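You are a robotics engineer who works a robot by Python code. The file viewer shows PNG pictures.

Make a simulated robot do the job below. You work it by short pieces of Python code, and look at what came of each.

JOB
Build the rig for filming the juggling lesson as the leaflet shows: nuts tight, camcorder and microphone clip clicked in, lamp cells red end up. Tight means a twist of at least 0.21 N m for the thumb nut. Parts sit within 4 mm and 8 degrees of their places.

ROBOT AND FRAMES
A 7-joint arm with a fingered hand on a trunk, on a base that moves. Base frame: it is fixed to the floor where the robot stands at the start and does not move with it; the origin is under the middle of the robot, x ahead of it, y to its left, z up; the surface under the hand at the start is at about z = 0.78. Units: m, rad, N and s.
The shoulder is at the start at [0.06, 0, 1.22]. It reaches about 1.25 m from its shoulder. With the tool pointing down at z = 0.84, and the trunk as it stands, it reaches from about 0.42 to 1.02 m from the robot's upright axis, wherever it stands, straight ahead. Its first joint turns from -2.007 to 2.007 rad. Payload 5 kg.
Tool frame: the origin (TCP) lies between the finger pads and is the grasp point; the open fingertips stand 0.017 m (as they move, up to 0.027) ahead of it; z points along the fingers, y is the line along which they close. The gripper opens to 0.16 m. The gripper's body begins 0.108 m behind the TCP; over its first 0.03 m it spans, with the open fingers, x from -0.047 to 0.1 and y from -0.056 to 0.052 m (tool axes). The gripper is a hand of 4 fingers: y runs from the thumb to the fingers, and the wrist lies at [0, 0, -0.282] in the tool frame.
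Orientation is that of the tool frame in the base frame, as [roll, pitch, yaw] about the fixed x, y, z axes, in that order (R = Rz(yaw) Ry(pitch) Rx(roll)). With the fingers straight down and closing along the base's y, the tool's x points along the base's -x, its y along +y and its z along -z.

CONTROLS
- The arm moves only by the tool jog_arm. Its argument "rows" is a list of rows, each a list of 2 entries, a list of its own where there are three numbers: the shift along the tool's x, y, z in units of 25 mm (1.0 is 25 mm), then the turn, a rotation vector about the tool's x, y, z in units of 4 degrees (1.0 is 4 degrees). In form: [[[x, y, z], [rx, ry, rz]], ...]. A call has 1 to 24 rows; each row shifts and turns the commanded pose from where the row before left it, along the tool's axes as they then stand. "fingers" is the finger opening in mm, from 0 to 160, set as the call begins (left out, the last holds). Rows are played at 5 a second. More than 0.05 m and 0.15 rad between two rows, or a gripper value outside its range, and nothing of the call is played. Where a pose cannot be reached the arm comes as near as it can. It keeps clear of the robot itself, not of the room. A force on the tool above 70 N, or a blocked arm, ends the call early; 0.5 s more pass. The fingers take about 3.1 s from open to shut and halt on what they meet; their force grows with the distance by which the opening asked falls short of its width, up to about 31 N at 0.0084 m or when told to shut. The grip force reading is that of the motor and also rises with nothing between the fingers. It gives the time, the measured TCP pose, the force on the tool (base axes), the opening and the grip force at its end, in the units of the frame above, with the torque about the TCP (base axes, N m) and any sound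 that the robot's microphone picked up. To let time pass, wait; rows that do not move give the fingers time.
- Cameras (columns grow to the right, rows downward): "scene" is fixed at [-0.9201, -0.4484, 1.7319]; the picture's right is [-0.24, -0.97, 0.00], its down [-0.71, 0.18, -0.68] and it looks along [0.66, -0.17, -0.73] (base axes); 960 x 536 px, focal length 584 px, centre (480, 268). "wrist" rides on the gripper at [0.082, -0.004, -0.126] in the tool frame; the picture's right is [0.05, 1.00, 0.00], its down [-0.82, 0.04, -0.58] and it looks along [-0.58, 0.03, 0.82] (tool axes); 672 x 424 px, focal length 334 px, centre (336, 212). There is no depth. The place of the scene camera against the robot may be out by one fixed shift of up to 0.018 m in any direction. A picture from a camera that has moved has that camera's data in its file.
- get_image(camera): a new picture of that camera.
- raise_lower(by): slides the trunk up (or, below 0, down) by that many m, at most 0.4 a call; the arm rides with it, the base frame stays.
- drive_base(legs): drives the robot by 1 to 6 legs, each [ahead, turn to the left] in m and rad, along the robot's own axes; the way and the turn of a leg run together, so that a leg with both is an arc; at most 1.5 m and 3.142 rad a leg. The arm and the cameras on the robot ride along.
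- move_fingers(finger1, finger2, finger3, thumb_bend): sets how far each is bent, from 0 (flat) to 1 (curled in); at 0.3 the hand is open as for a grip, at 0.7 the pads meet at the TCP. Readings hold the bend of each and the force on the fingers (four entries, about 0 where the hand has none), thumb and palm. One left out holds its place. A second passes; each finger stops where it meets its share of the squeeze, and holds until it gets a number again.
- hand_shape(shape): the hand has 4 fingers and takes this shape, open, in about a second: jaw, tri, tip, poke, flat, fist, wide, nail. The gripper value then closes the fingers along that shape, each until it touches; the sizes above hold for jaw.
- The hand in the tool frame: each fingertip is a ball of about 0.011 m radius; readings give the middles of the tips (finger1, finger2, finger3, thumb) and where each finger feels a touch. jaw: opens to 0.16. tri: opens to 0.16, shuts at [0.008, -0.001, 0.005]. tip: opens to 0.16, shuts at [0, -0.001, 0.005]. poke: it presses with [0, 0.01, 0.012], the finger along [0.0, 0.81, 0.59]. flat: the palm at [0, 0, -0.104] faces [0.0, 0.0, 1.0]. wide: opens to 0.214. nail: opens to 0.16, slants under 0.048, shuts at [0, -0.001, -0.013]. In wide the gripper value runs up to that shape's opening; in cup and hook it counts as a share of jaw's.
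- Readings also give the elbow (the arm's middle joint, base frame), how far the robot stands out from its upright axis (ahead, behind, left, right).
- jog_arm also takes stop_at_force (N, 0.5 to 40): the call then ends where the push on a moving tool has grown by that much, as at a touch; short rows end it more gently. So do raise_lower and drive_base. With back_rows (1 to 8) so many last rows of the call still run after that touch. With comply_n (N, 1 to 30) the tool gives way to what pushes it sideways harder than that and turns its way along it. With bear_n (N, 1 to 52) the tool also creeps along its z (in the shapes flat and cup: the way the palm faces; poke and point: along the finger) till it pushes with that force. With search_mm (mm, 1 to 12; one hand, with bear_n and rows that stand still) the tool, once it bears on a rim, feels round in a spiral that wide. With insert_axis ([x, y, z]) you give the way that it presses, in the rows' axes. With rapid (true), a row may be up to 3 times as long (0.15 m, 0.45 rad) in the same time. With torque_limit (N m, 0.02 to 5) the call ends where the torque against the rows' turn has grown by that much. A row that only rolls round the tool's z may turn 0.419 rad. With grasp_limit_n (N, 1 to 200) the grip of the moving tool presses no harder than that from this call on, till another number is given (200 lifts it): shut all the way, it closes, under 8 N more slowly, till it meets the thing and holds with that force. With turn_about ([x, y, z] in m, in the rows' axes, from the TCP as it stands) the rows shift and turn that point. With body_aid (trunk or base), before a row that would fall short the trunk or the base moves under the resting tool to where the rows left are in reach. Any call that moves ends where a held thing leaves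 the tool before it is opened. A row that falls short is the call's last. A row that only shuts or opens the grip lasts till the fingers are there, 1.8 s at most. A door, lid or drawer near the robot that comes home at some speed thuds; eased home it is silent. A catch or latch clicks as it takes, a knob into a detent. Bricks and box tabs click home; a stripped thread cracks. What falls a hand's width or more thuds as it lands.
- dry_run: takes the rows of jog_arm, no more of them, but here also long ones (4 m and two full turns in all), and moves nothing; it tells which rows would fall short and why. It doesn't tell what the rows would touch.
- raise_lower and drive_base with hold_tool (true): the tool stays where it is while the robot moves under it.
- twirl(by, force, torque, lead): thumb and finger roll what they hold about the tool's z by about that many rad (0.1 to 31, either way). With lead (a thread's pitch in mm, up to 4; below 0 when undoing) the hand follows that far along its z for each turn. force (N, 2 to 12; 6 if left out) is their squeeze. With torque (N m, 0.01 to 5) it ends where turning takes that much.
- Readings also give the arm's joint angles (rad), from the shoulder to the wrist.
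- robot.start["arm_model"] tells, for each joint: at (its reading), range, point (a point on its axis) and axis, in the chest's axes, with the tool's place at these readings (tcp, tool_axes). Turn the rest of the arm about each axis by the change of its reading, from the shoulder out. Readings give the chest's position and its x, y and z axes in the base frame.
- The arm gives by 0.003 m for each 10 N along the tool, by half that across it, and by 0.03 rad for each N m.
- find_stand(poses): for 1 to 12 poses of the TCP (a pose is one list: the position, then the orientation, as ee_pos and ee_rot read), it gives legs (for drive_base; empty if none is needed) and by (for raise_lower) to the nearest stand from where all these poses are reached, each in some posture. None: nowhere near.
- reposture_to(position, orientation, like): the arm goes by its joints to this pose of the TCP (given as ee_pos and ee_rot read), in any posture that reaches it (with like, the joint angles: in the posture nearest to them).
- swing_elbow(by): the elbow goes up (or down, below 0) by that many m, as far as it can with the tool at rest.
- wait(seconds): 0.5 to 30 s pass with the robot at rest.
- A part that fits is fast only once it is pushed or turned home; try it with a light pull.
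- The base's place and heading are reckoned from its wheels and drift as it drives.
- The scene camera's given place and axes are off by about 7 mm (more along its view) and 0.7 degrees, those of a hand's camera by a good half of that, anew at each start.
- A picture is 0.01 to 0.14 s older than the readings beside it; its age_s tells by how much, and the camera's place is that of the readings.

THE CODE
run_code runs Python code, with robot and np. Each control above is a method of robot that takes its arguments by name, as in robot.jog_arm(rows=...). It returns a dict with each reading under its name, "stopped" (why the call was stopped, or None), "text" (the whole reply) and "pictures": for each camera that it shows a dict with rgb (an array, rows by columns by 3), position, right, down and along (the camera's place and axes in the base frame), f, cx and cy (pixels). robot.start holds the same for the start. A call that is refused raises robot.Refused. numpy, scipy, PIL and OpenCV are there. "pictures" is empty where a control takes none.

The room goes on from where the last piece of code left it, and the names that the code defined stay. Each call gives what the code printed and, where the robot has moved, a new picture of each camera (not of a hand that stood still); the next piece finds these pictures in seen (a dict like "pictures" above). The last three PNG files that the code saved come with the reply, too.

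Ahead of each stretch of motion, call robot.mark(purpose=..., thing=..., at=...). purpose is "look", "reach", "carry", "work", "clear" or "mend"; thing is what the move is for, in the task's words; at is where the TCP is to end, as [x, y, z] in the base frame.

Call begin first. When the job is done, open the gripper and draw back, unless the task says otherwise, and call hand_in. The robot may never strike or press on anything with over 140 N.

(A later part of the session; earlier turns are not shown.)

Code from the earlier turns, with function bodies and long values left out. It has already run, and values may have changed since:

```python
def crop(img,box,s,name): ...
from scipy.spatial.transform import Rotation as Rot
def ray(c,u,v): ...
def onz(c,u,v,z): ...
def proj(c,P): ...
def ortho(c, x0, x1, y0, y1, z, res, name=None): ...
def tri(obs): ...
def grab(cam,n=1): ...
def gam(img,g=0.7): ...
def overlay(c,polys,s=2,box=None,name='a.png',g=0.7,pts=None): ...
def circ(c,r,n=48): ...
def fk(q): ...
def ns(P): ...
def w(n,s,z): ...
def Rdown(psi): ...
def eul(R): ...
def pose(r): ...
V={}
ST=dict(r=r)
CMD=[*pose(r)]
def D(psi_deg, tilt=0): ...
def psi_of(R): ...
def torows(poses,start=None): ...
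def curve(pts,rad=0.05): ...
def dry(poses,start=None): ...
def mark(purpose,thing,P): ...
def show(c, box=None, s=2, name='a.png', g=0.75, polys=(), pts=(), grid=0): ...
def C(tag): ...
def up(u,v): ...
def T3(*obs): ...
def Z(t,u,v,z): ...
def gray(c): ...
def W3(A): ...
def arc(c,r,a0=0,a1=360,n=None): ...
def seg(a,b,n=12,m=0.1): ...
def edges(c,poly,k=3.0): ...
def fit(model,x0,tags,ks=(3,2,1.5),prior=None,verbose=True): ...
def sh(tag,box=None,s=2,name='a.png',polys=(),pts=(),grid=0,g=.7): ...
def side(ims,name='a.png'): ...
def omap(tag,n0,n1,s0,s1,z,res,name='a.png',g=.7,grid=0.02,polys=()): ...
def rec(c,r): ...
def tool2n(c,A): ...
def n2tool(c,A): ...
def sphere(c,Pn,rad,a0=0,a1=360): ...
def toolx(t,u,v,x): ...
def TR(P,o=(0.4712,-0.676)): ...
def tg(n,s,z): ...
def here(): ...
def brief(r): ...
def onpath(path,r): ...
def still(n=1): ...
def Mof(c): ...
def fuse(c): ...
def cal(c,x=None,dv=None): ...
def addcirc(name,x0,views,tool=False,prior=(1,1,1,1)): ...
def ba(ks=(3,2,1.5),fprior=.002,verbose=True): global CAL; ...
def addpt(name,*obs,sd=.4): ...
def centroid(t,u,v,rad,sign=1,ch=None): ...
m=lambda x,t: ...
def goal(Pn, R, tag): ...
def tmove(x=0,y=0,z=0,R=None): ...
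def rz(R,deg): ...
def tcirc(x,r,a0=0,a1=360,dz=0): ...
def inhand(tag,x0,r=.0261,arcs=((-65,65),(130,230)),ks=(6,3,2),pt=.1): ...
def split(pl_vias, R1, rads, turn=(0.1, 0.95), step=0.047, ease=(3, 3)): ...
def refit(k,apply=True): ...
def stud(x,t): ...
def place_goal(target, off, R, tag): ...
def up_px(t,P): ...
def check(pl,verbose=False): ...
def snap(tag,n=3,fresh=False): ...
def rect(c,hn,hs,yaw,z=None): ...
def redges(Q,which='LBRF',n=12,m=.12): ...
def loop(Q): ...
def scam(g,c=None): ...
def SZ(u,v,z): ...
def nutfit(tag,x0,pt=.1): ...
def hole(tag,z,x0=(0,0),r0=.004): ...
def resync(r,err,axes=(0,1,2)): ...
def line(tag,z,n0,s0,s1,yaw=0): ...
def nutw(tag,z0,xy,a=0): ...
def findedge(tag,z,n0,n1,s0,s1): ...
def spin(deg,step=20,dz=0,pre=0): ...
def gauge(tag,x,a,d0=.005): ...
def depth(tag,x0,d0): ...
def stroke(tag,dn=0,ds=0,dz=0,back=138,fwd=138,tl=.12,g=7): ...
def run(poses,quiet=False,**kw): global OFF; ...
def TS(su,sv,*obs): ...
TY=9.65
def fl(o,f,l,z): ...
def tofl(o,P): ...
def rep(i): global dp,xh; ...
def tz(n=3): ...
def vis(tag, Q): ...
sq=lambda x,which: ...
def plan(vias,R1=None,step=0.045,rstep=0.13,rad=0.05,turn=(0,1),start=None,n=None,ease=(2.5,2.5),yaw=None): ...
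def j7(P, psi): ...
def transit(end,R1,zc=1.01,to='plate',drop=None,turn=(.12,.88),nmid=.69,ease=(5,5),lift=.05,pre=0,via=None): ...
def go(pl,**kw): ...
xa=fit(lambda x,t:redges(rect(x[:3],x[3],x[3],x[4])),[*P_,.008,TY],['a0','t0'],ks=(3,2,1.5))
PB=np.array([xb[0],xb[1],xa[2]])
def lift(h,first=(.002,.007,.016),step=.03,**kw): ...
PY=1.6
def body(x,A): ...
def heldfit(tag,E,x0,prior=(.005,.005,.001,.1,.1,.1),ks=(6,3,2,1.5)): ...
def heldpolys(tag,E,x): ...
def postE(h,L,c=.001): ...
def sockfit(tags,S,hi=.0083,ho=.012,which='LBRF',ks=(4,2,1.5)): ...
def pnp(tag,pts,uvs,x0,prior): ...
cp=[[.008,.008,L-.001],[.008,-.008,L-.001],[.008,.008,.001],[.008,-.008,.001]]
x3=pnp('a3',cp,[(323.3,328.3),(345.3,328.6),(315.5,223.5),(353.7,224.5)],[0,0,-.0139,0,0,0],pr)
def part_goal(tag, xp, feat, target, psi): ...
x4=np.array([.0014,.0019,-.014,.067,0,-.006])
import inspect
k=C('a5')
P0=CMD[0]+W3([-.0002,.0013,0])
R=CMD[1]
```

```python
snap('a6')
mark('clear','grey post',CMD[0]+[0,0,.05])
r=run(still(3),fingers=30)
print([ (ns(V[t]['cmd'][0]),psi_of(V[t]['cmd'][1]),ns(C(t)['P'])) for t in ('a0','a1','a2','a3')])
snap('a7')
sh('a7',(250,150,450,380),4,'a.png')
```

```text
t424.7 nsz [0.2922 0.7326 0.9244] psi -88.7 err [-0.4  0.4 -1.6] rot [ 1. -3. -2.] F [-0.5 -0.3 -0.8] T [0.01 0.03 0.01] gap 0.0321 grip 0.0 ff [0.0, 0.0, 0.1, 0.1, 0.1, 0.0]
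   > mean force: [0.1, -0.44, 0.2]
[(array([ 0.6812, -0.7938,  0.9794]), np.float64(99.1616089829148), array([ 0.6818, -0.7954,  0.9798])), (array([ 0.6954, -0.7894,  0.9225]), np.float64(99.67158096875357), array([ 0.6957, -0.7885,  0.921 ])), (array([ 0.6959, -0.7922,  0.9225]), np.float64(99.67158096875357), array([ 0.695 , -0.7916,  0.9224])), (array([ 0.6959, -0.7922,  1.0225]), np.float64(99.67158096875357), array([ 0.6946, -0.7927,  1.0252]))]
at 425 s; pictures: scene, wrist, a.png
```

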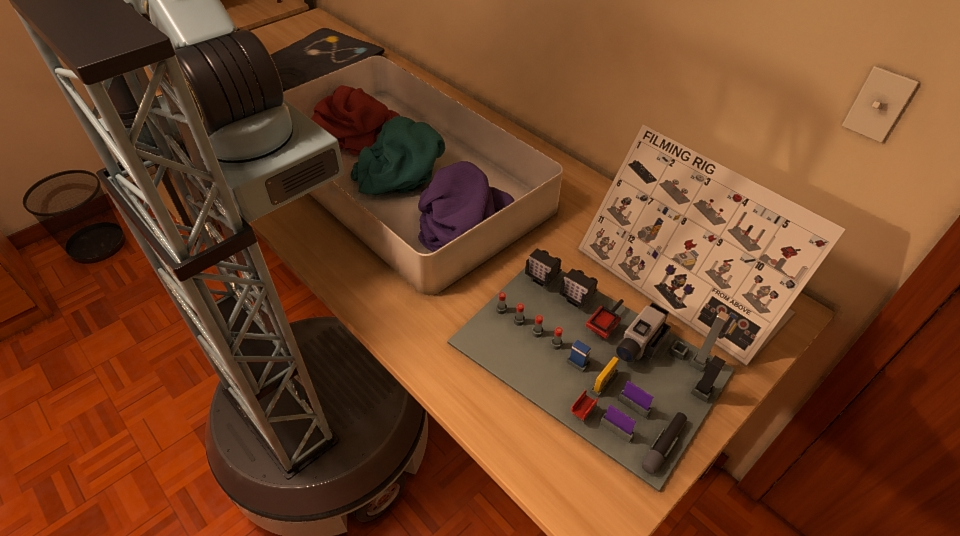

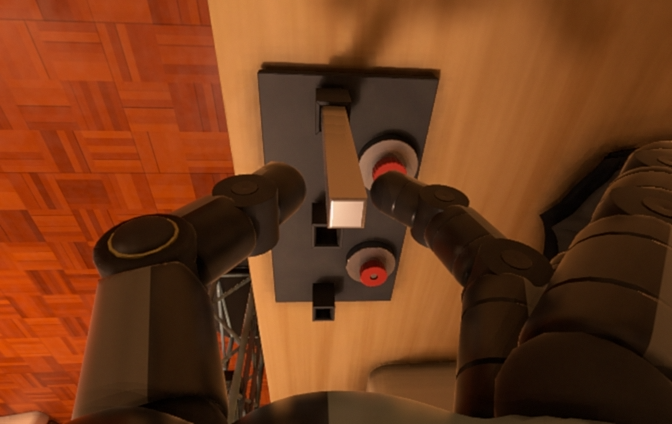

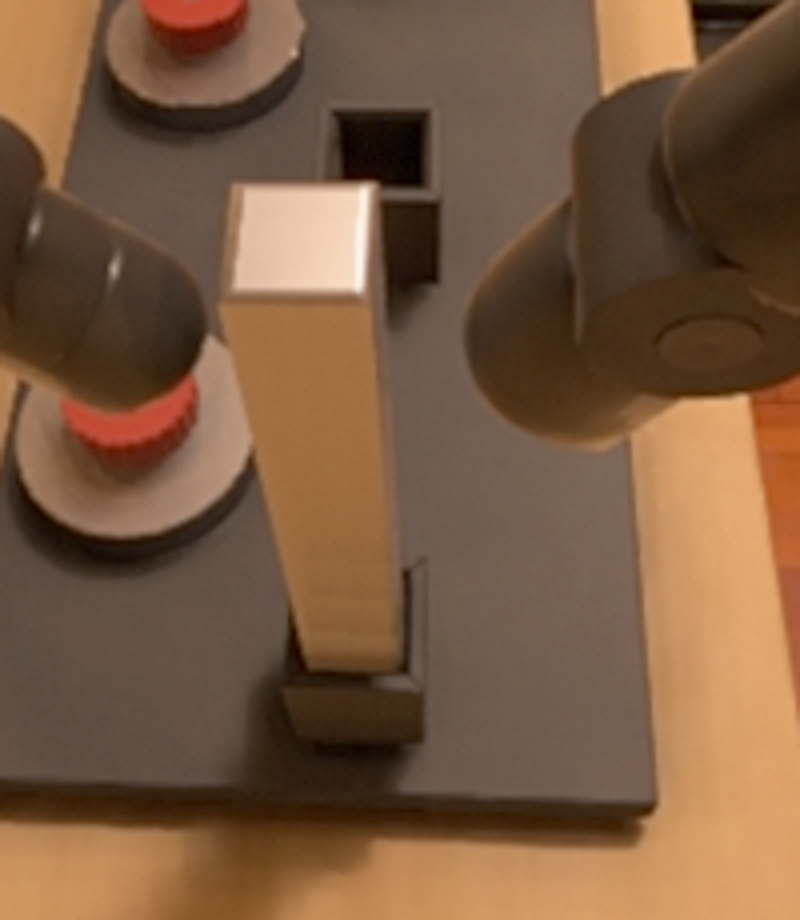

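```python
end=w(PB[0],PB[1],.975); R1=D(TY+90)
mark('reach','grey post',end)
r=go(transit(end,R1,zc=1.01,to='tray',drop=.03,lift=.04))
snap('b0')
sh('b0',(PB,70),6,'a.png',polys=[loop(rect(PB,.008,.008,TY))])
```

```text
yaw -172, j7 88 -> 112
t430.9 nsz [ 0.7024 -0.8314  0.9758] psi 99.6 err [-1.6  1.7  0.8] rot [1. 3. 1.] F [ 1.   0.5 -0.3] T [0.01 0.   0.02] gap 0.0321 grip 0.2 ff [0.1, 0.1, 0.0, 0.0, 0.0, 0.0]
   joints [0.73, 1.126, -0.73, 1.072, 0.71, 1.173, 1.606]
at 431 s; pictures: scene, wrist, a.png
```

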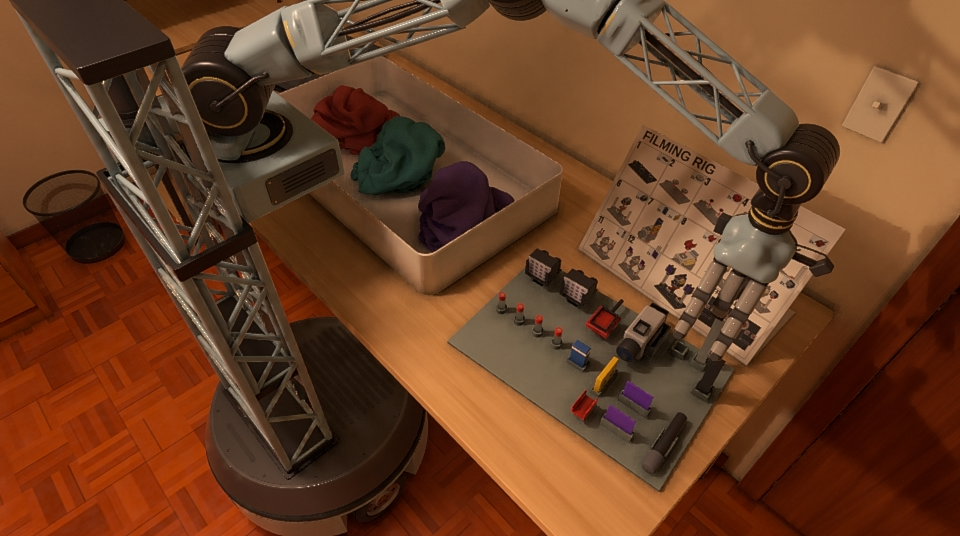

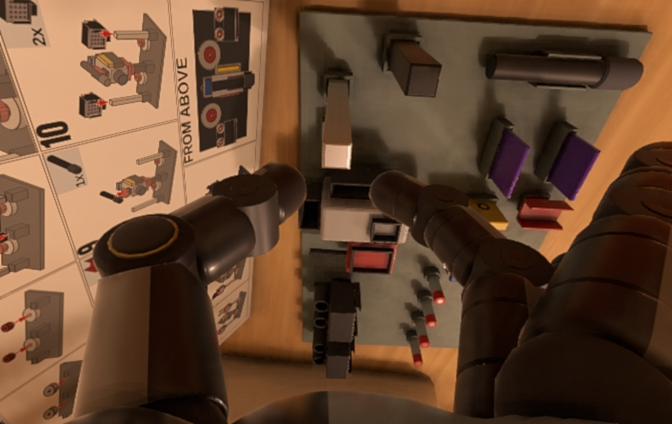

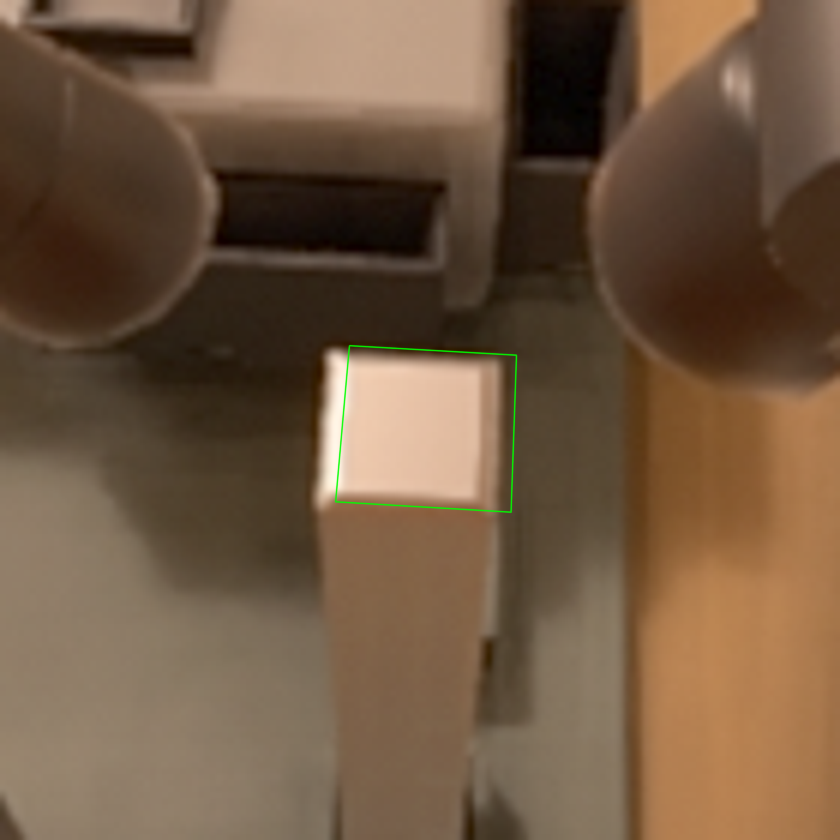

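```python
PB=np.array([.7024,-.8333,.935])
Pg,Rg=goal([PB[0],PB[1],.9225],D(TY+90),'b0')
mark('reach','grey post',Pg)
r=run(plan([Pg],Rg,step=.02))
snap('b1')
k=C('b1'); print(n2tool(k,PB))
sh('b1',(PB,70),6,'a.png',polys=[loop(rect(PB,.008,.008,TY))],grid=10)
```

```text
t432.3 nsz [ 0.7045 -0.834   0.9226] psi 99.7 err [-0.1  0.6  1.3] rot [-1. -1.  1.] F [ 0.2 -0.5  0. ] T [-0.02 -0.02  0.01] gap 0.0321 grip 0.0 ff [0.1, 0.0, 0.0, 0.0, 0.0, 0.0]
[-0.0009  0.0019 -0.0125]
at 432 s; pictures: scene, wrist, a.png
```

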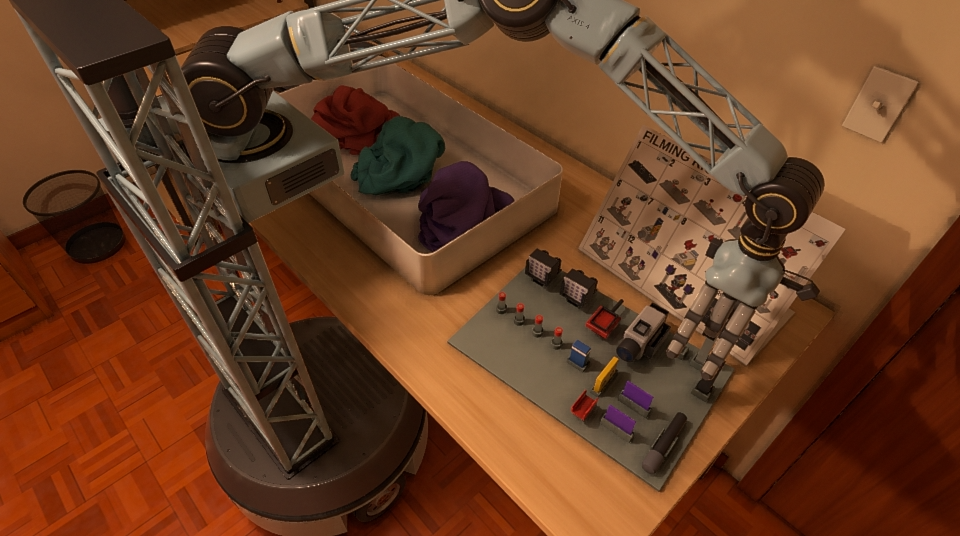

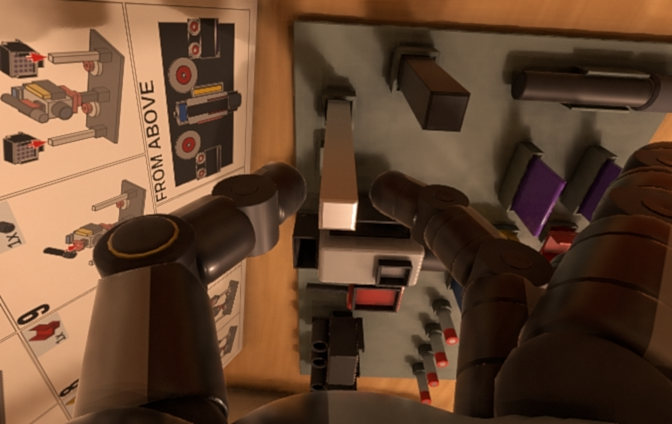

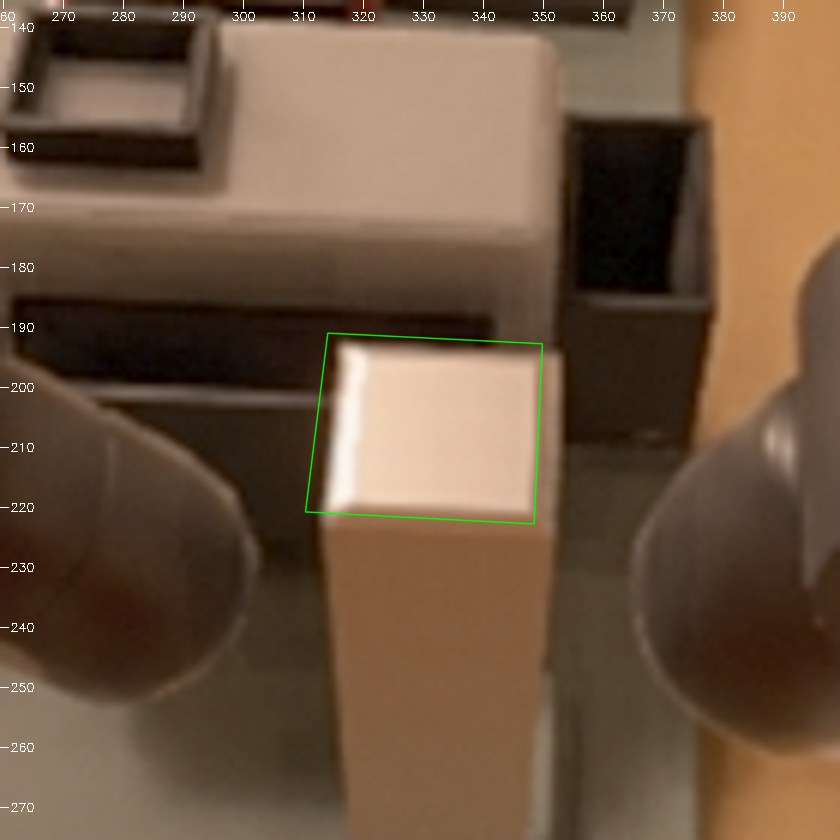

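```python
print(x3,x4)
mark('carry','grey post',CMD[0]+[0,0,.10])
r=run(still(2),fingers=0,grasp_limit_n=15)
r=lift(.10)
snap('b2')
sh('b2',(250,150,450,400),4,'a.png',grid=10)
```

```text
[ 0.0003 -0.0002 -0.0139  0.002   0.0067 -0.0203] [ 0.0014  0.0019 -0.014   0.067   0.     -0.006 ]
t434.2 nsz [ 0.7044 -0.8341  0.9227] psi 99.7 err [-0.2  0.5  1.4] rot [-1. -1.  1.] F [-1.1 -0.7 -0.9] T [-0.04  0.   -0.01] gap 0.0147 grip 15.2 ff [0.1, 12.6, 0.0, 0.0, 12.5, 0.0]
   > mean force: [-0.2, 0.04, -0.16]
   > touch: [-, [-0.0001, 0.0067, 0.0052], -, [-0.0005, -0.0095, 0.0039]]
t436.2 nsz [ 0.704  -0.8329  1.022 ] psi 99.7 err [-0.6  1.7  0.7] rot [-1. -1.  1.] F [-1.2 -0.1 -0.5] T [-0.02  0.    0.  ] gap 0.0146 grip 15.0 ff [0.1, 11.9, 0.0, 0.0, 11.9, 0.0]
   > touch: [-, [0.0002, 0.0052, 0.0053], -, [-0.0002, -0.0107, 0.003]]
at 436 s; pictures: scene, wrist, a.png
```

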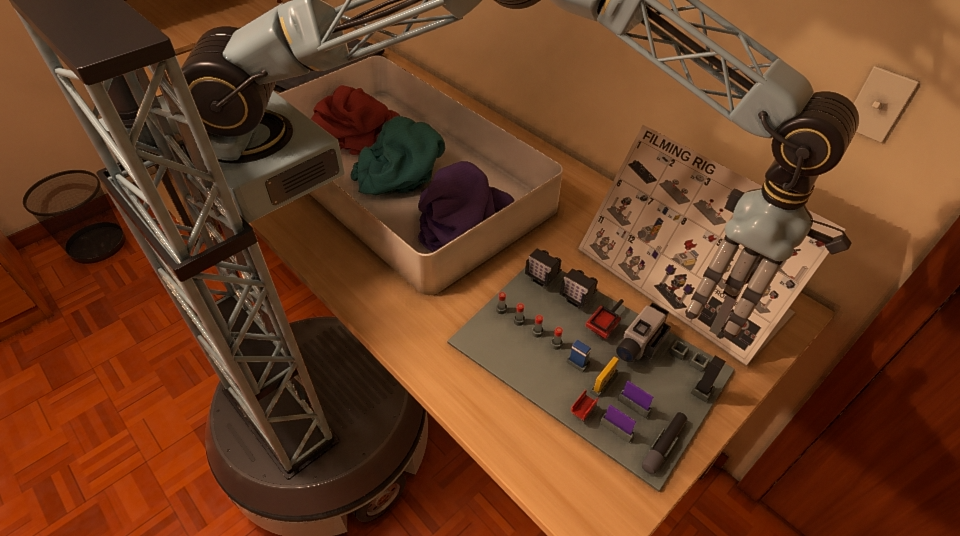

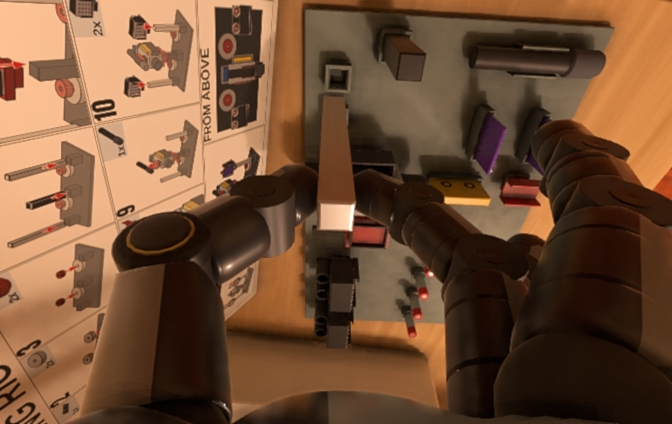

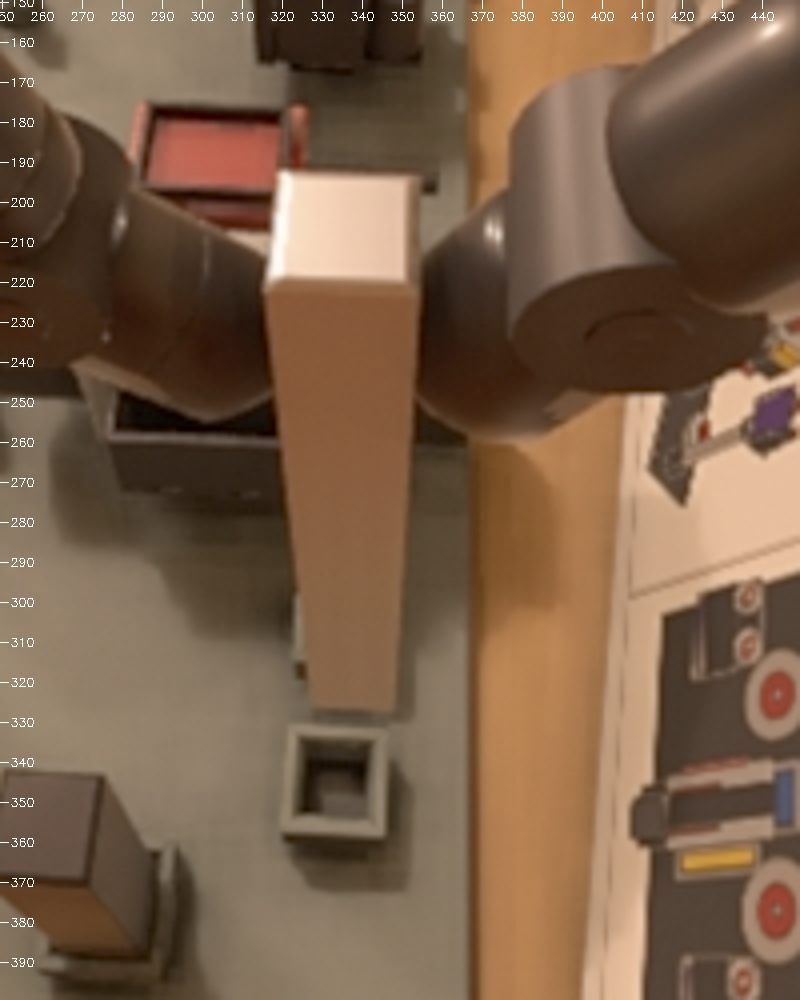

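```python
SRp=np.array([.3015,.5193,.8222])
xg=np.array([.0005,-.001,-.014,.05,0,0])
R1=D(PY-90)@Rot.from_rotvec(xg[3:]).as_matrix().T
end=W3(SRp+[0,-.016,.026])-R1@body(xg,[0,0,.15])
print(ns(end))
mark('carry','grey post',end)
r=go(transit(end,R1,zc=1.085,to='plate',drop=.06,lift=.03))
snap('b3')
sh('b3',(280,170,400,380),5,'a.png',grid=10,polys=[loop(rect(SRp,.012,.012,PY))])
```

```text
[0.3032 0.5028 0.9843]
yaw 172, j7 93 -> 83
t441.7 nsz [0.3031 0.505  0.9847] psi -88.7 err [-0.1  2.2  0.4] rot [-3. -3.  5.] F [-0.1 -0.3 -0.5] T [0.   0.01 0.01] gap 0.0145 grip 14.3 ff [0.1, 11.8, 0.0, 0.1, 11.8, 0.1]
   > touch: [-, [0.0004, 0.006, 0.0056], -, [0.0002, -0.0094, 0.003]]
   joints [-1.429, 0.559, 0.023, 1.977, -0.112, 0.607, 1.566]
at 442 s; pictures: scene, wrist, a.png
```

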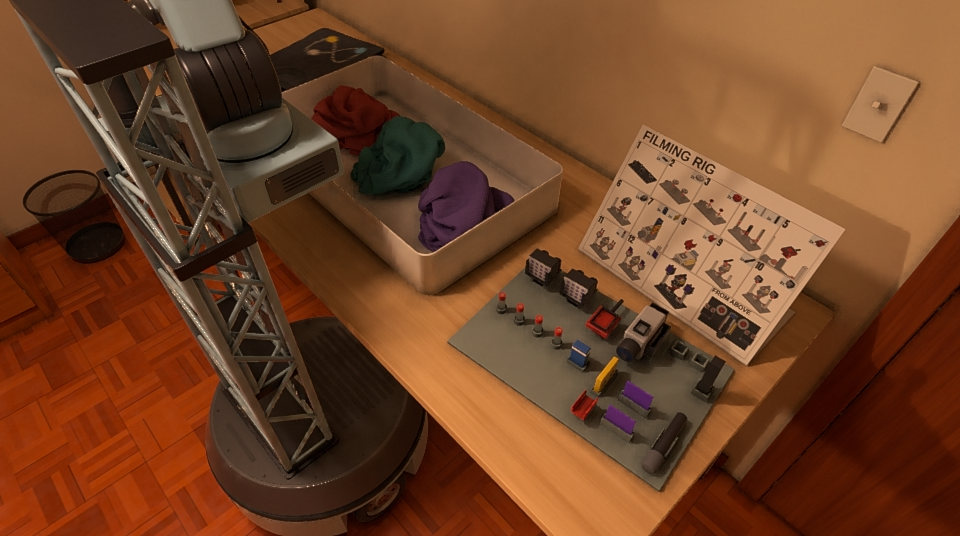

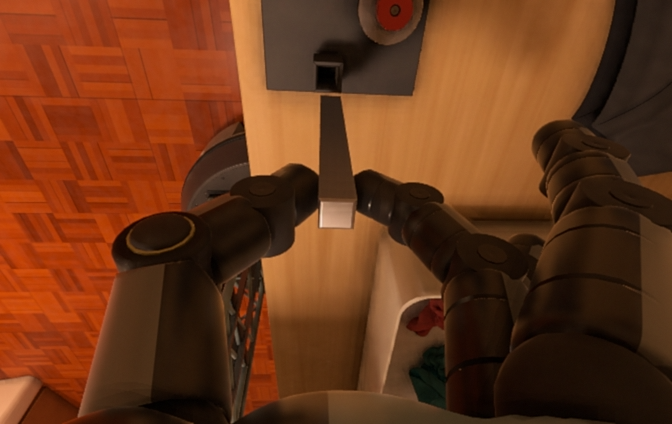

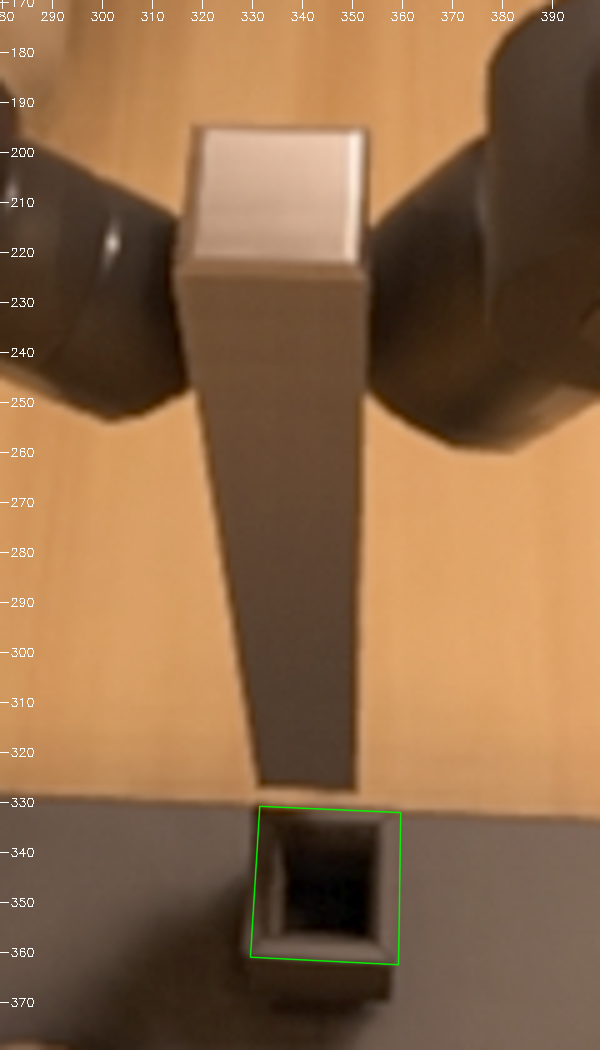

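```python
xb3=pnp('b3',cp,[(331,327),(350.7,327.5),(314.2,224),(353.3,225.8)],xg,[.003,.003,.0007,.1,.1,.1])
S=sockfit(['b3'],SRp+[.001,0,0])
k=C('b3')
a=sh('b3',(310,305,380,375),10,None,grid=5,polys=[loop(rect(S,.012,.012,PY)),loop(rect(S-[0,0,.002],.0083,.0083,PY)),tool2n(k,body(xb3,[cp[2],cp[0],cp[1],cp[3]]))])
b=sh('b3',(300,180,370,250),10,None,grid=5,polys=[tool2n(k,body(xb3,[cp[2],cp[0],cp[1],cp[3],cp[2]]))])
side([a,b])
```

```text
pnp [ 0.0009 -0.     -0.0141  0.0381 -0.005   0.0025] [ 0.4  0.3 -0.4 -0.3 -0.3 -0.2  0.3  0.2]
fit [0.3015 0.5188 1.7093] sd [0.0001 0.0001 0.3816] rms 0.69
at 442 s; pictures: a.png
```

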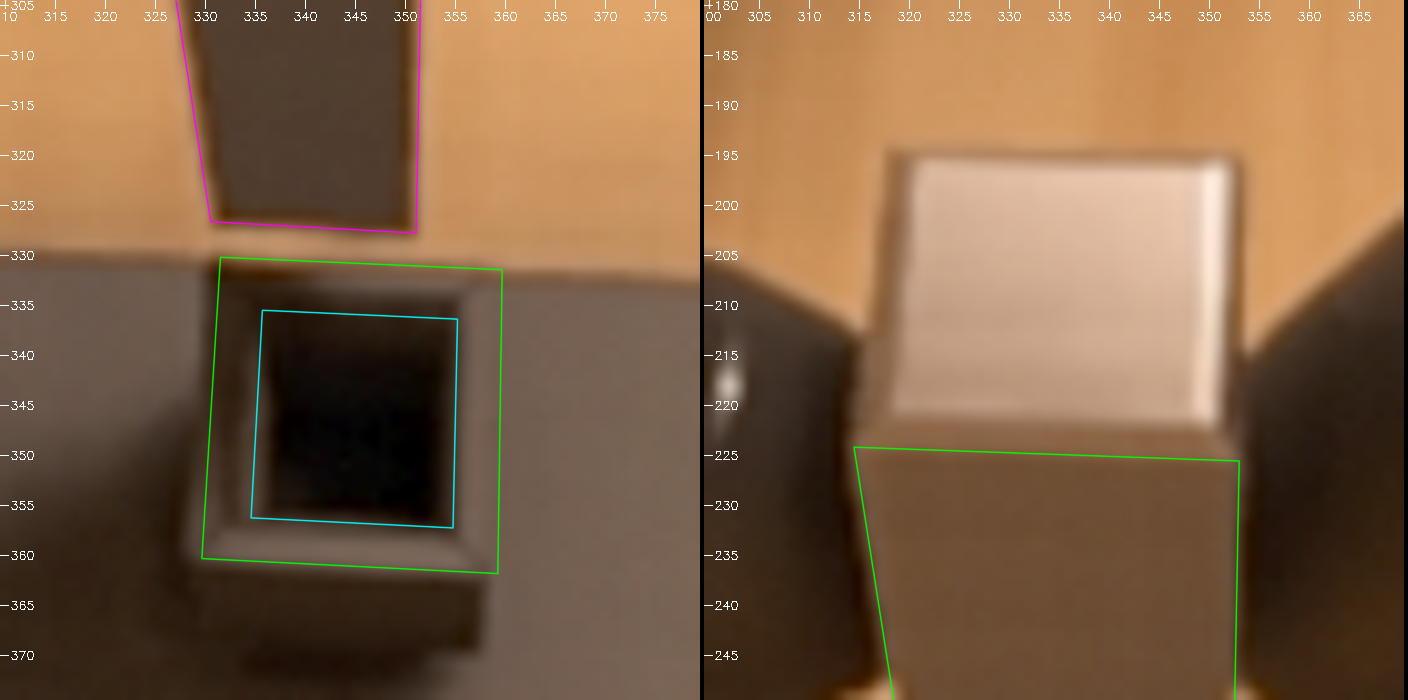

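```python
SRp=np.array([.3020,.5187,.8222])
Pg,Rg=part_goal('b3',xb3,[0,0,.15],SRp+[0,0,.005],PY-90)
mark('carry','grey post',Pg+[0,0,-.037])
r=run(plan([Pg+[0,0,.008],Pg],Rg,step=.012,rad=.006))
snap('b4')
k=C('b4')
a=sh('b4',(310,295,380,365),10,'a.png',grid=5,polys=[loop(rect(SRp,.012,.012,PY)),tool2n(k,body(xb3,[cp[2],cp[0],cp[1],cp[3]]))])
print(tool2n(k,body(xb3,[0,0,.15])))
```

```text
t443.5 nsz [0.3023 0.5161 0.9629] psi -88.2 err [-0.1 -0.4 -0.4] rot [-3. -0.  3.] F [-0.2  0.3  0.9] T [0.01 0.04 0.01] gap 0.0145 grip 15.7 ff [0.0, 11.8, 0.0, 0.0, 11.7, 0.1]
   > touch: [-, [-0.0004, 0.0056, 0.0049], -, [0.0001, -0.0086, 0.0027]]
[0.3016 0.5174 0.8272]
at 444 s; pictures: scene, wrist, a.png
```

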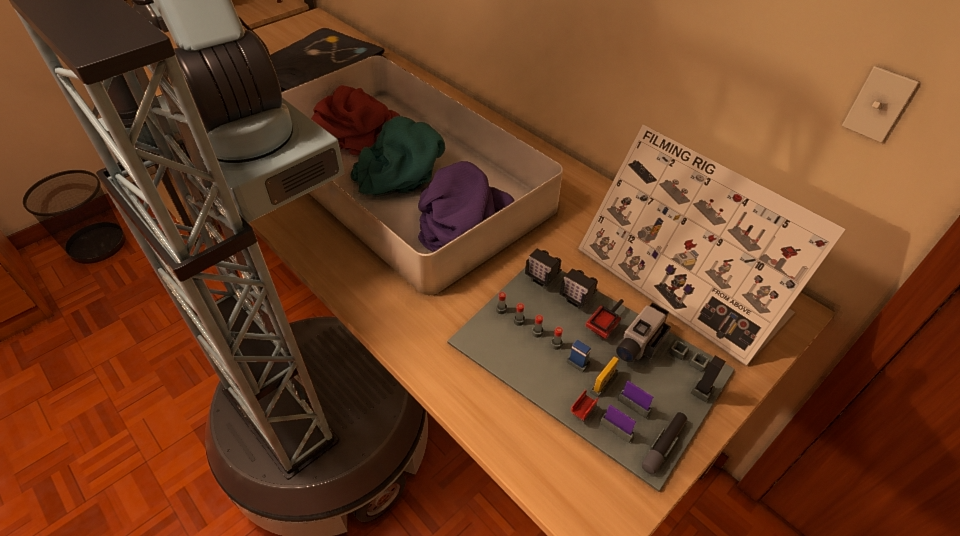

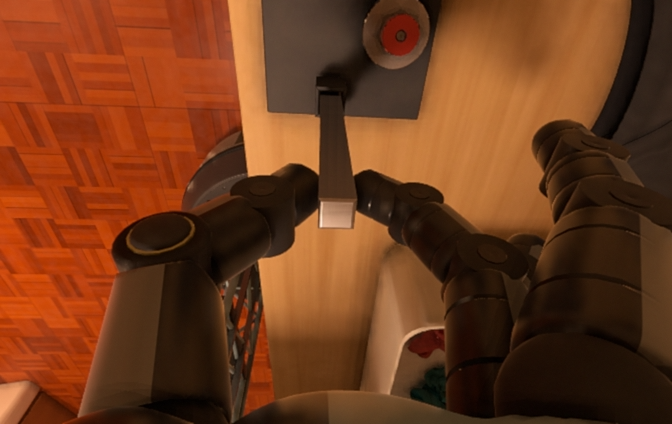

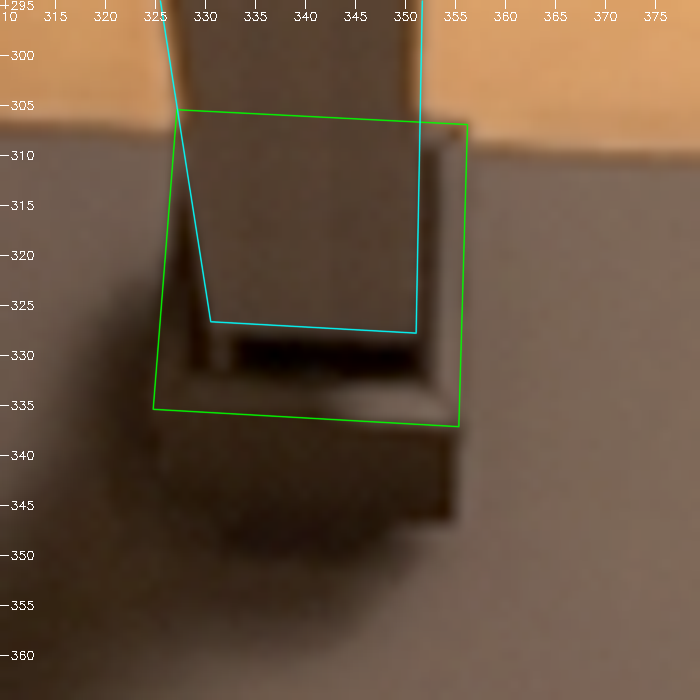

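```python
P0=CMD[0]+W3([.0002,.0014,0]); R=CMD[1]
r=run([(P0+[0,0,-d],R) for d in (.002,.005,.008,.012,.017,.022,.027,.032,.036,.039,.042)],stop_at_force=4)
if ns(pose(r)[0])[2]<.9275:
    mark('clear','grey post',CMD[0]+[0,0,.05])
    r=run(still(2),fingers=36)
snap('b5')
print(fit(lambda x,t:redges(rect([x[0],x[1],x[2]],x[3],x[3],TY)),[.6568,-.8712,.885,.010],['b0','b1','b2']))
```

```text
t446.5 nsz [0.3035 0.5189 0.9256] psi -88.2 err [ 0.9  1.1 -0.4] rot [-5. -0.  3.] F [ 0.4 -0.2  1.2] T [-0.01 -0.04  0.  ] gap 0.015 grip 14.7 ff [0.0, 12.9, 0.1, 0.0, 12.9, 0.0]
   > touch: [-, [-0.0001, 0.0071, 0.0054], -, [0.0005, -0.0093, 0.0031]]
   > stopped in row 11: the force on the tool changed by as much as was asked; the commanded pose now lies on the row's line, as far along as the tool got
t448.4 nsz [0.3035 0.5191 0.9254] psi -88.2 err [ 0.8  1.2 -0.6] rot [-3. -0.  3.] F [ 0.1  0.8 -0.1] T [ 0.04  0.   -0.01] gap 0.0353 grip 0.1 ff [0.0, 0.0, 0.0, 0.1, 0.0, 0.0]
   > mean force: [0.08, 0.18, 0.62]
fit [ 0.6549 -0.8721  0.8809  0.0094] sd [0.0002 0.0002 0.0007 0.0001] rms 0.55
[ 0.6549 -0.8721  0.8809  0.0094]
at 448 s; pictures: scene, wrist
```

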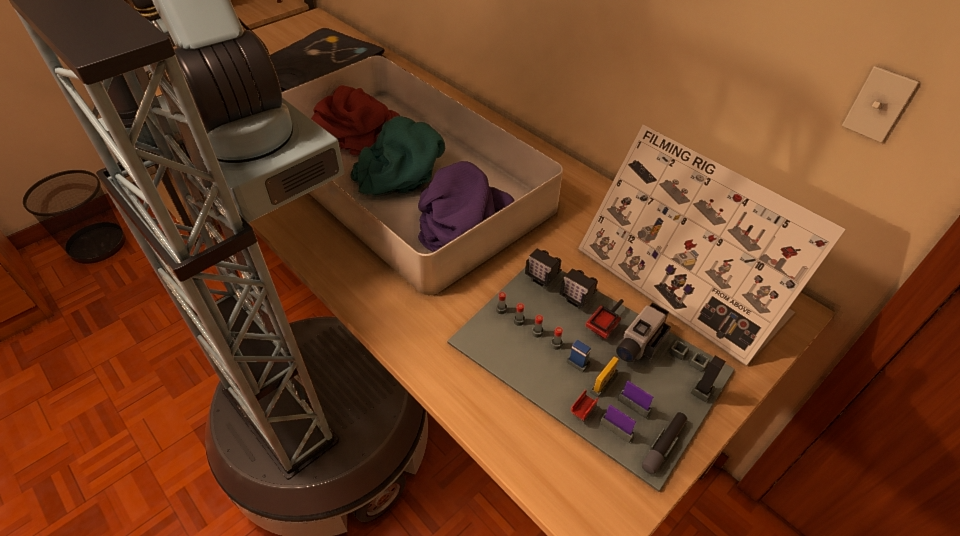

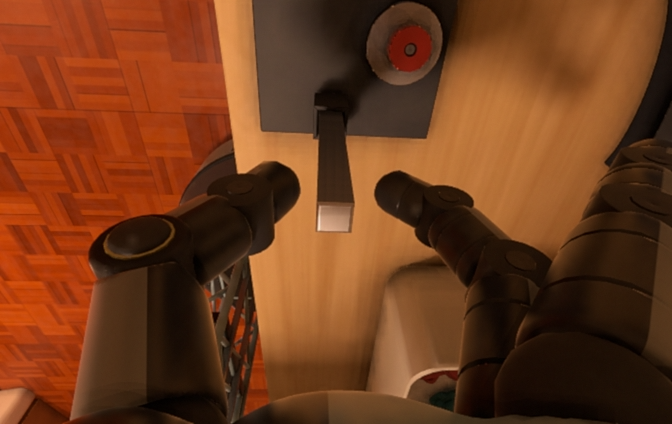

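```python
PK=np.array([.6555,-.8718,.882])
end=w(PK[0],PK[1],.922); R1=D(TY+90)
mark('reach','black post',end)
r=go(transit(end,R1,zc=1.01,to='tray',drop=.06,lift=.04))
snap('k0')
x=fit(lambda x,t:redges(rect([x[0],x[1],x[2]],x[3],x[3],TY)),[.6555,-.8718,.882,.010],['b0','b1','b2','k0'])
sh('k0',(PK,70),6,'a.png',polys=[loop(rect(x[:3],x[3],x[3],TY))],grid=10)
```

```text
yaw -172, j7 89 -> 108
t454.6 nsz [ 0.6548 -0.8694  0.9214] psi 99.7 err [-0.7  2.4 -0.6] rot [-0.  0. -0.] F [ 0.1 -0.2 -0.4] T [ 0.01  0.   -0.02] gap 0.0353 grip 0.0 ff [0.0, 0.0, 0.0, 0.0, 0.0, 0.0]
   joints [0.84, 1.187, -0.653, 1.028, 0.677, 1.119, 1.566]
fit [ 0.6557 -0.8727  0.8836  0.0092] sd [0.0001 0.0001 0.0003 0.    ] rms 0.57
at 455 s; pictures: scene, wrist, a.png
```

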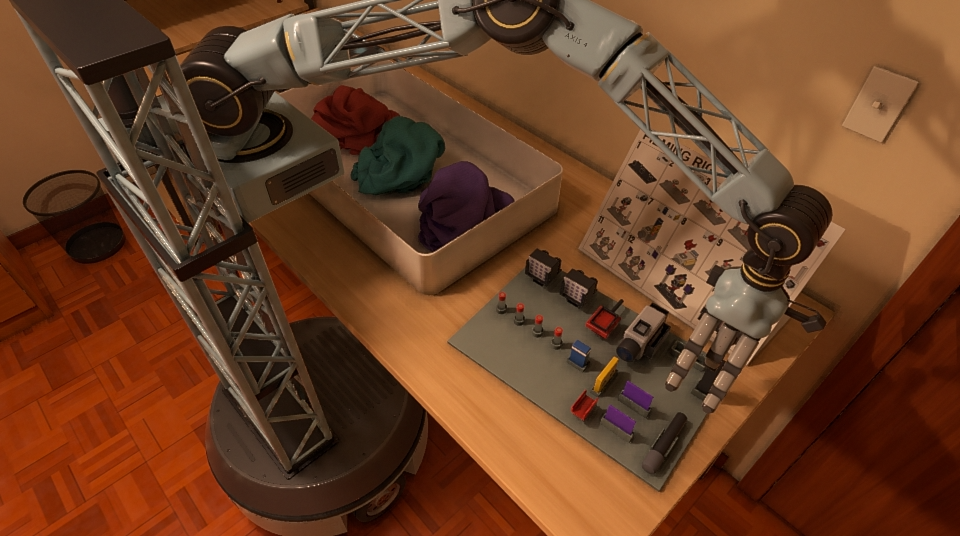

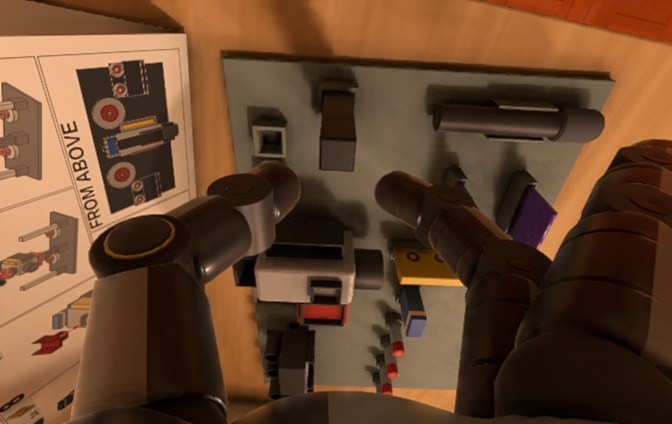

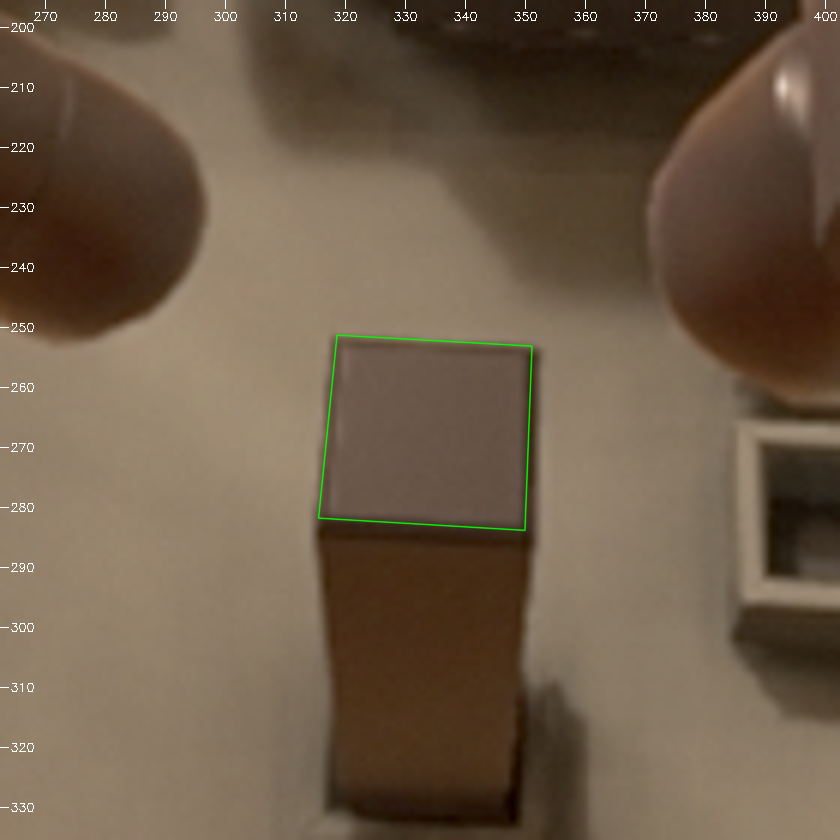

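```python
PK=np.array([.6559,-.8732,.885])
Pg,Rg=goal([PK[0]-.0005,PK[1],.875],D(TY+90),'k0')
mark('reach','black post',Pg)
r=run(plan([Pg],Rg,step=.02))
snap('k1')
x=fit(lambda x,t:redges(rect([x[0],x[1],.885],x[2],x[2],TY)),[PK[0],PK[1],.0095],['k1'])
o=n2tool(C('k1'),[x[0],x[1],.885]); print(o)
sh('k1',(PK,70),6,'a.png',polys=[loop(rect([x[0],x[1],.885],x[2],x[2],TY))],grid=10)
```

```text
t455.8 nsz [ 0.6554 -0.8732  0.875 ] psi 99.7 err [-0.2  2.6 -0. ] rot [-1. -2.  0.] F [-0.7  0.2  0.6] T [0.07 0.02 0.02] gap 0.0353 grip 0.1 ff [0.0, 0.0, 0.0, 0.1, 0.1, 0.0]
fit [ 0.6564 -0.8728  0.009 ] sd [0.0001 0.0001 0.    ] rms 0.50
[-0.0006 -0.0013 -0.0103]
at 456 s; pictures: scene, wrist, a.png
```

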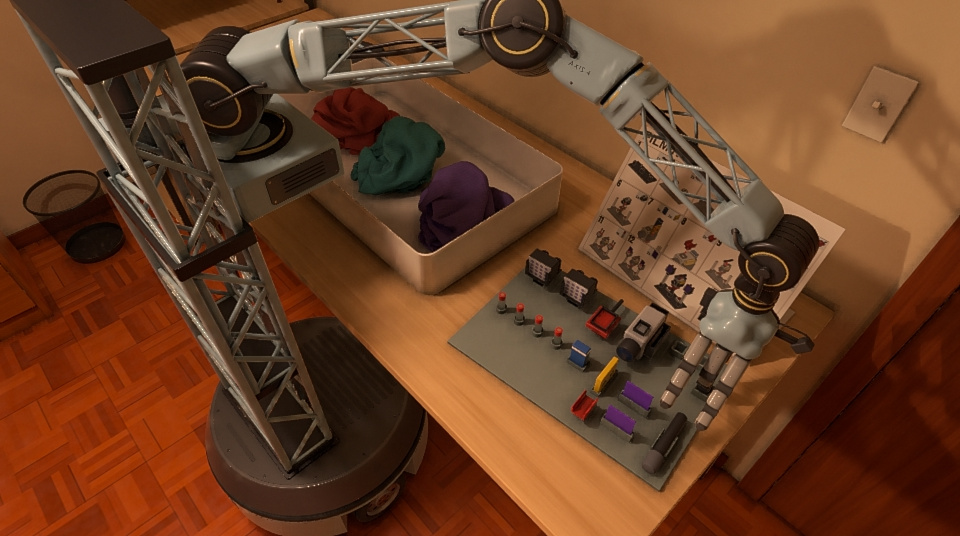

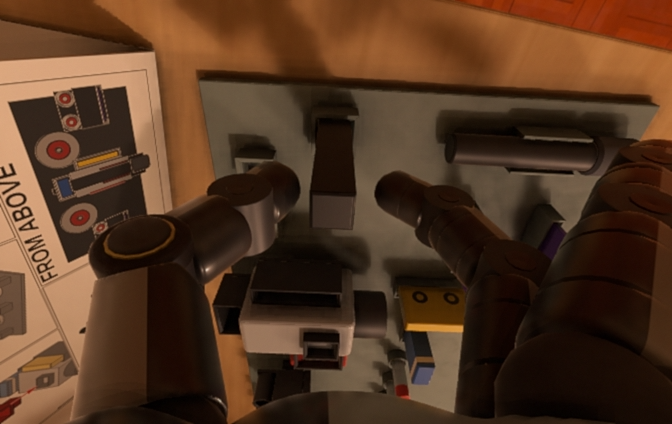

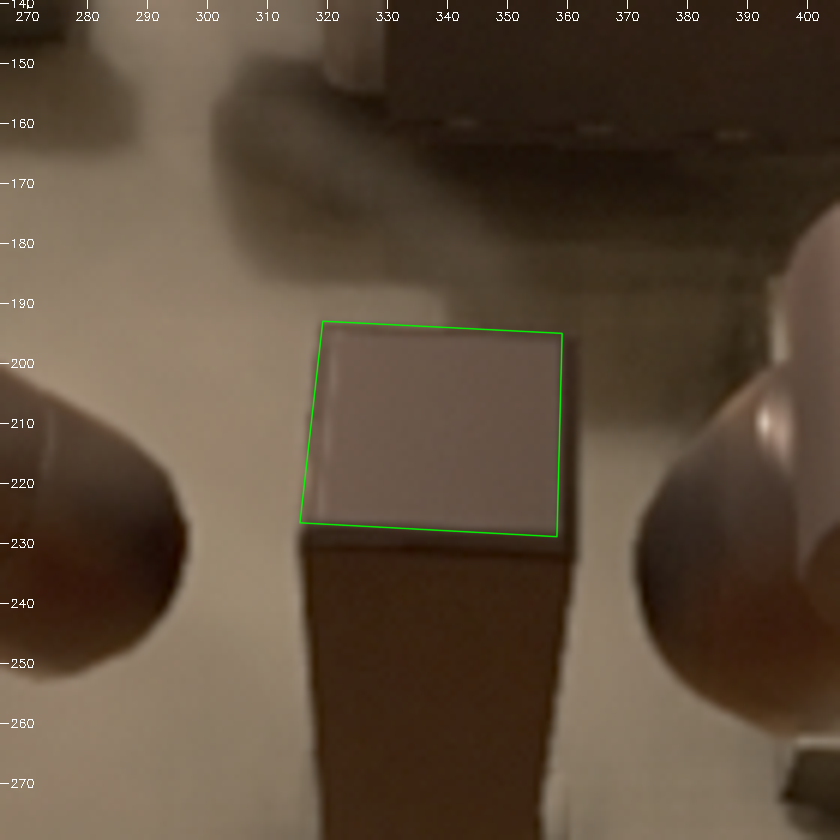

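```python
mark('carry','black post',CMD[0]+[0,0,.08])
r=run([(tmove(0,-.0008,0),CMD[1])]*2,fingers=0,grasp_limit_n=15)
r=lift(.075)
snap('k2')
assert .014<r['finger_gap']<.022
SMp=np.array([.2988,.6268,.8222])
xg=np.array([.0005,-.001,-.0105,.04,0,0])
R1=D(PY-90)@Rot.from_rotvec(xg[3:]).as_matrix().T
end=W3(SMp+[0,-.020,.026])-R1@body(xg,[0,0,.10])
mark('carry','black post',end)
r=go(transit(end,R1,zc=1.065,to='plate',drop=.08,lift=.03))
snap('k3')
sh('k3',(280,170,400,380),5,'a.png',grid=10,polys=[loop(rect(SMp,.014,.014,PY))])
```

```text
t457.3 nsz [ 0.6546 -0.8744  0.8744] psi 99.7 err [-1.8  1.2 -0.6] rot [-1.  0.  0.] F [ 0.  -1.   0.1] T [-0.02 -0.02  0.01] gap 0.0168 grip 15.4 ff [0.0, 13.0, 0.1, 0.1, 13.0, 0.1]
   > touch: [-, [-0.0001, 0.0101, 0.0048], -, [-0.0007, -0.0099, 0.0042]]
t459.0 nsz [ 0.6564 -0.8738  0.9509] psi 99.7 err [0.  1.8 0.9] rot [-1.  1.  0.] F [ 0.  -0.4 -1.2] T [0.01 0.   0.04] gap 0.0168 grip 15.2 ff [0.0, 13.1, 0.0, 0.0, 13.1, 0.0]
   > touch: [-, [0.0001, 0.0103, 0.0055], -, [-0.0003, -0.0092, 0.0038]]
yaw 172, j7 90 -> 84
t464.7 nsz [0.3011 0.6089 0.9349] psi -88.5 err [ 0.9  2.5 -2.8] rot [-3. -3.  2.] F [-0.1 -0.  -0.3] T [ 0.    0.02 -0.02] gap 0.0169 grip 15.1 ff [0.0, 12.4, 0.0, 0.0, 12.4, 0.0]
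   > touch: [-, [-0.0003, 0.0098, 0.0048], -, [0.0001, -0.0093, 0.004]]
   joints [-1.384, 0.775, 0.103, 1.684, -0.178, 0.691, 1.618]
at 465 s; pictures: scene, wrist, a.png
```

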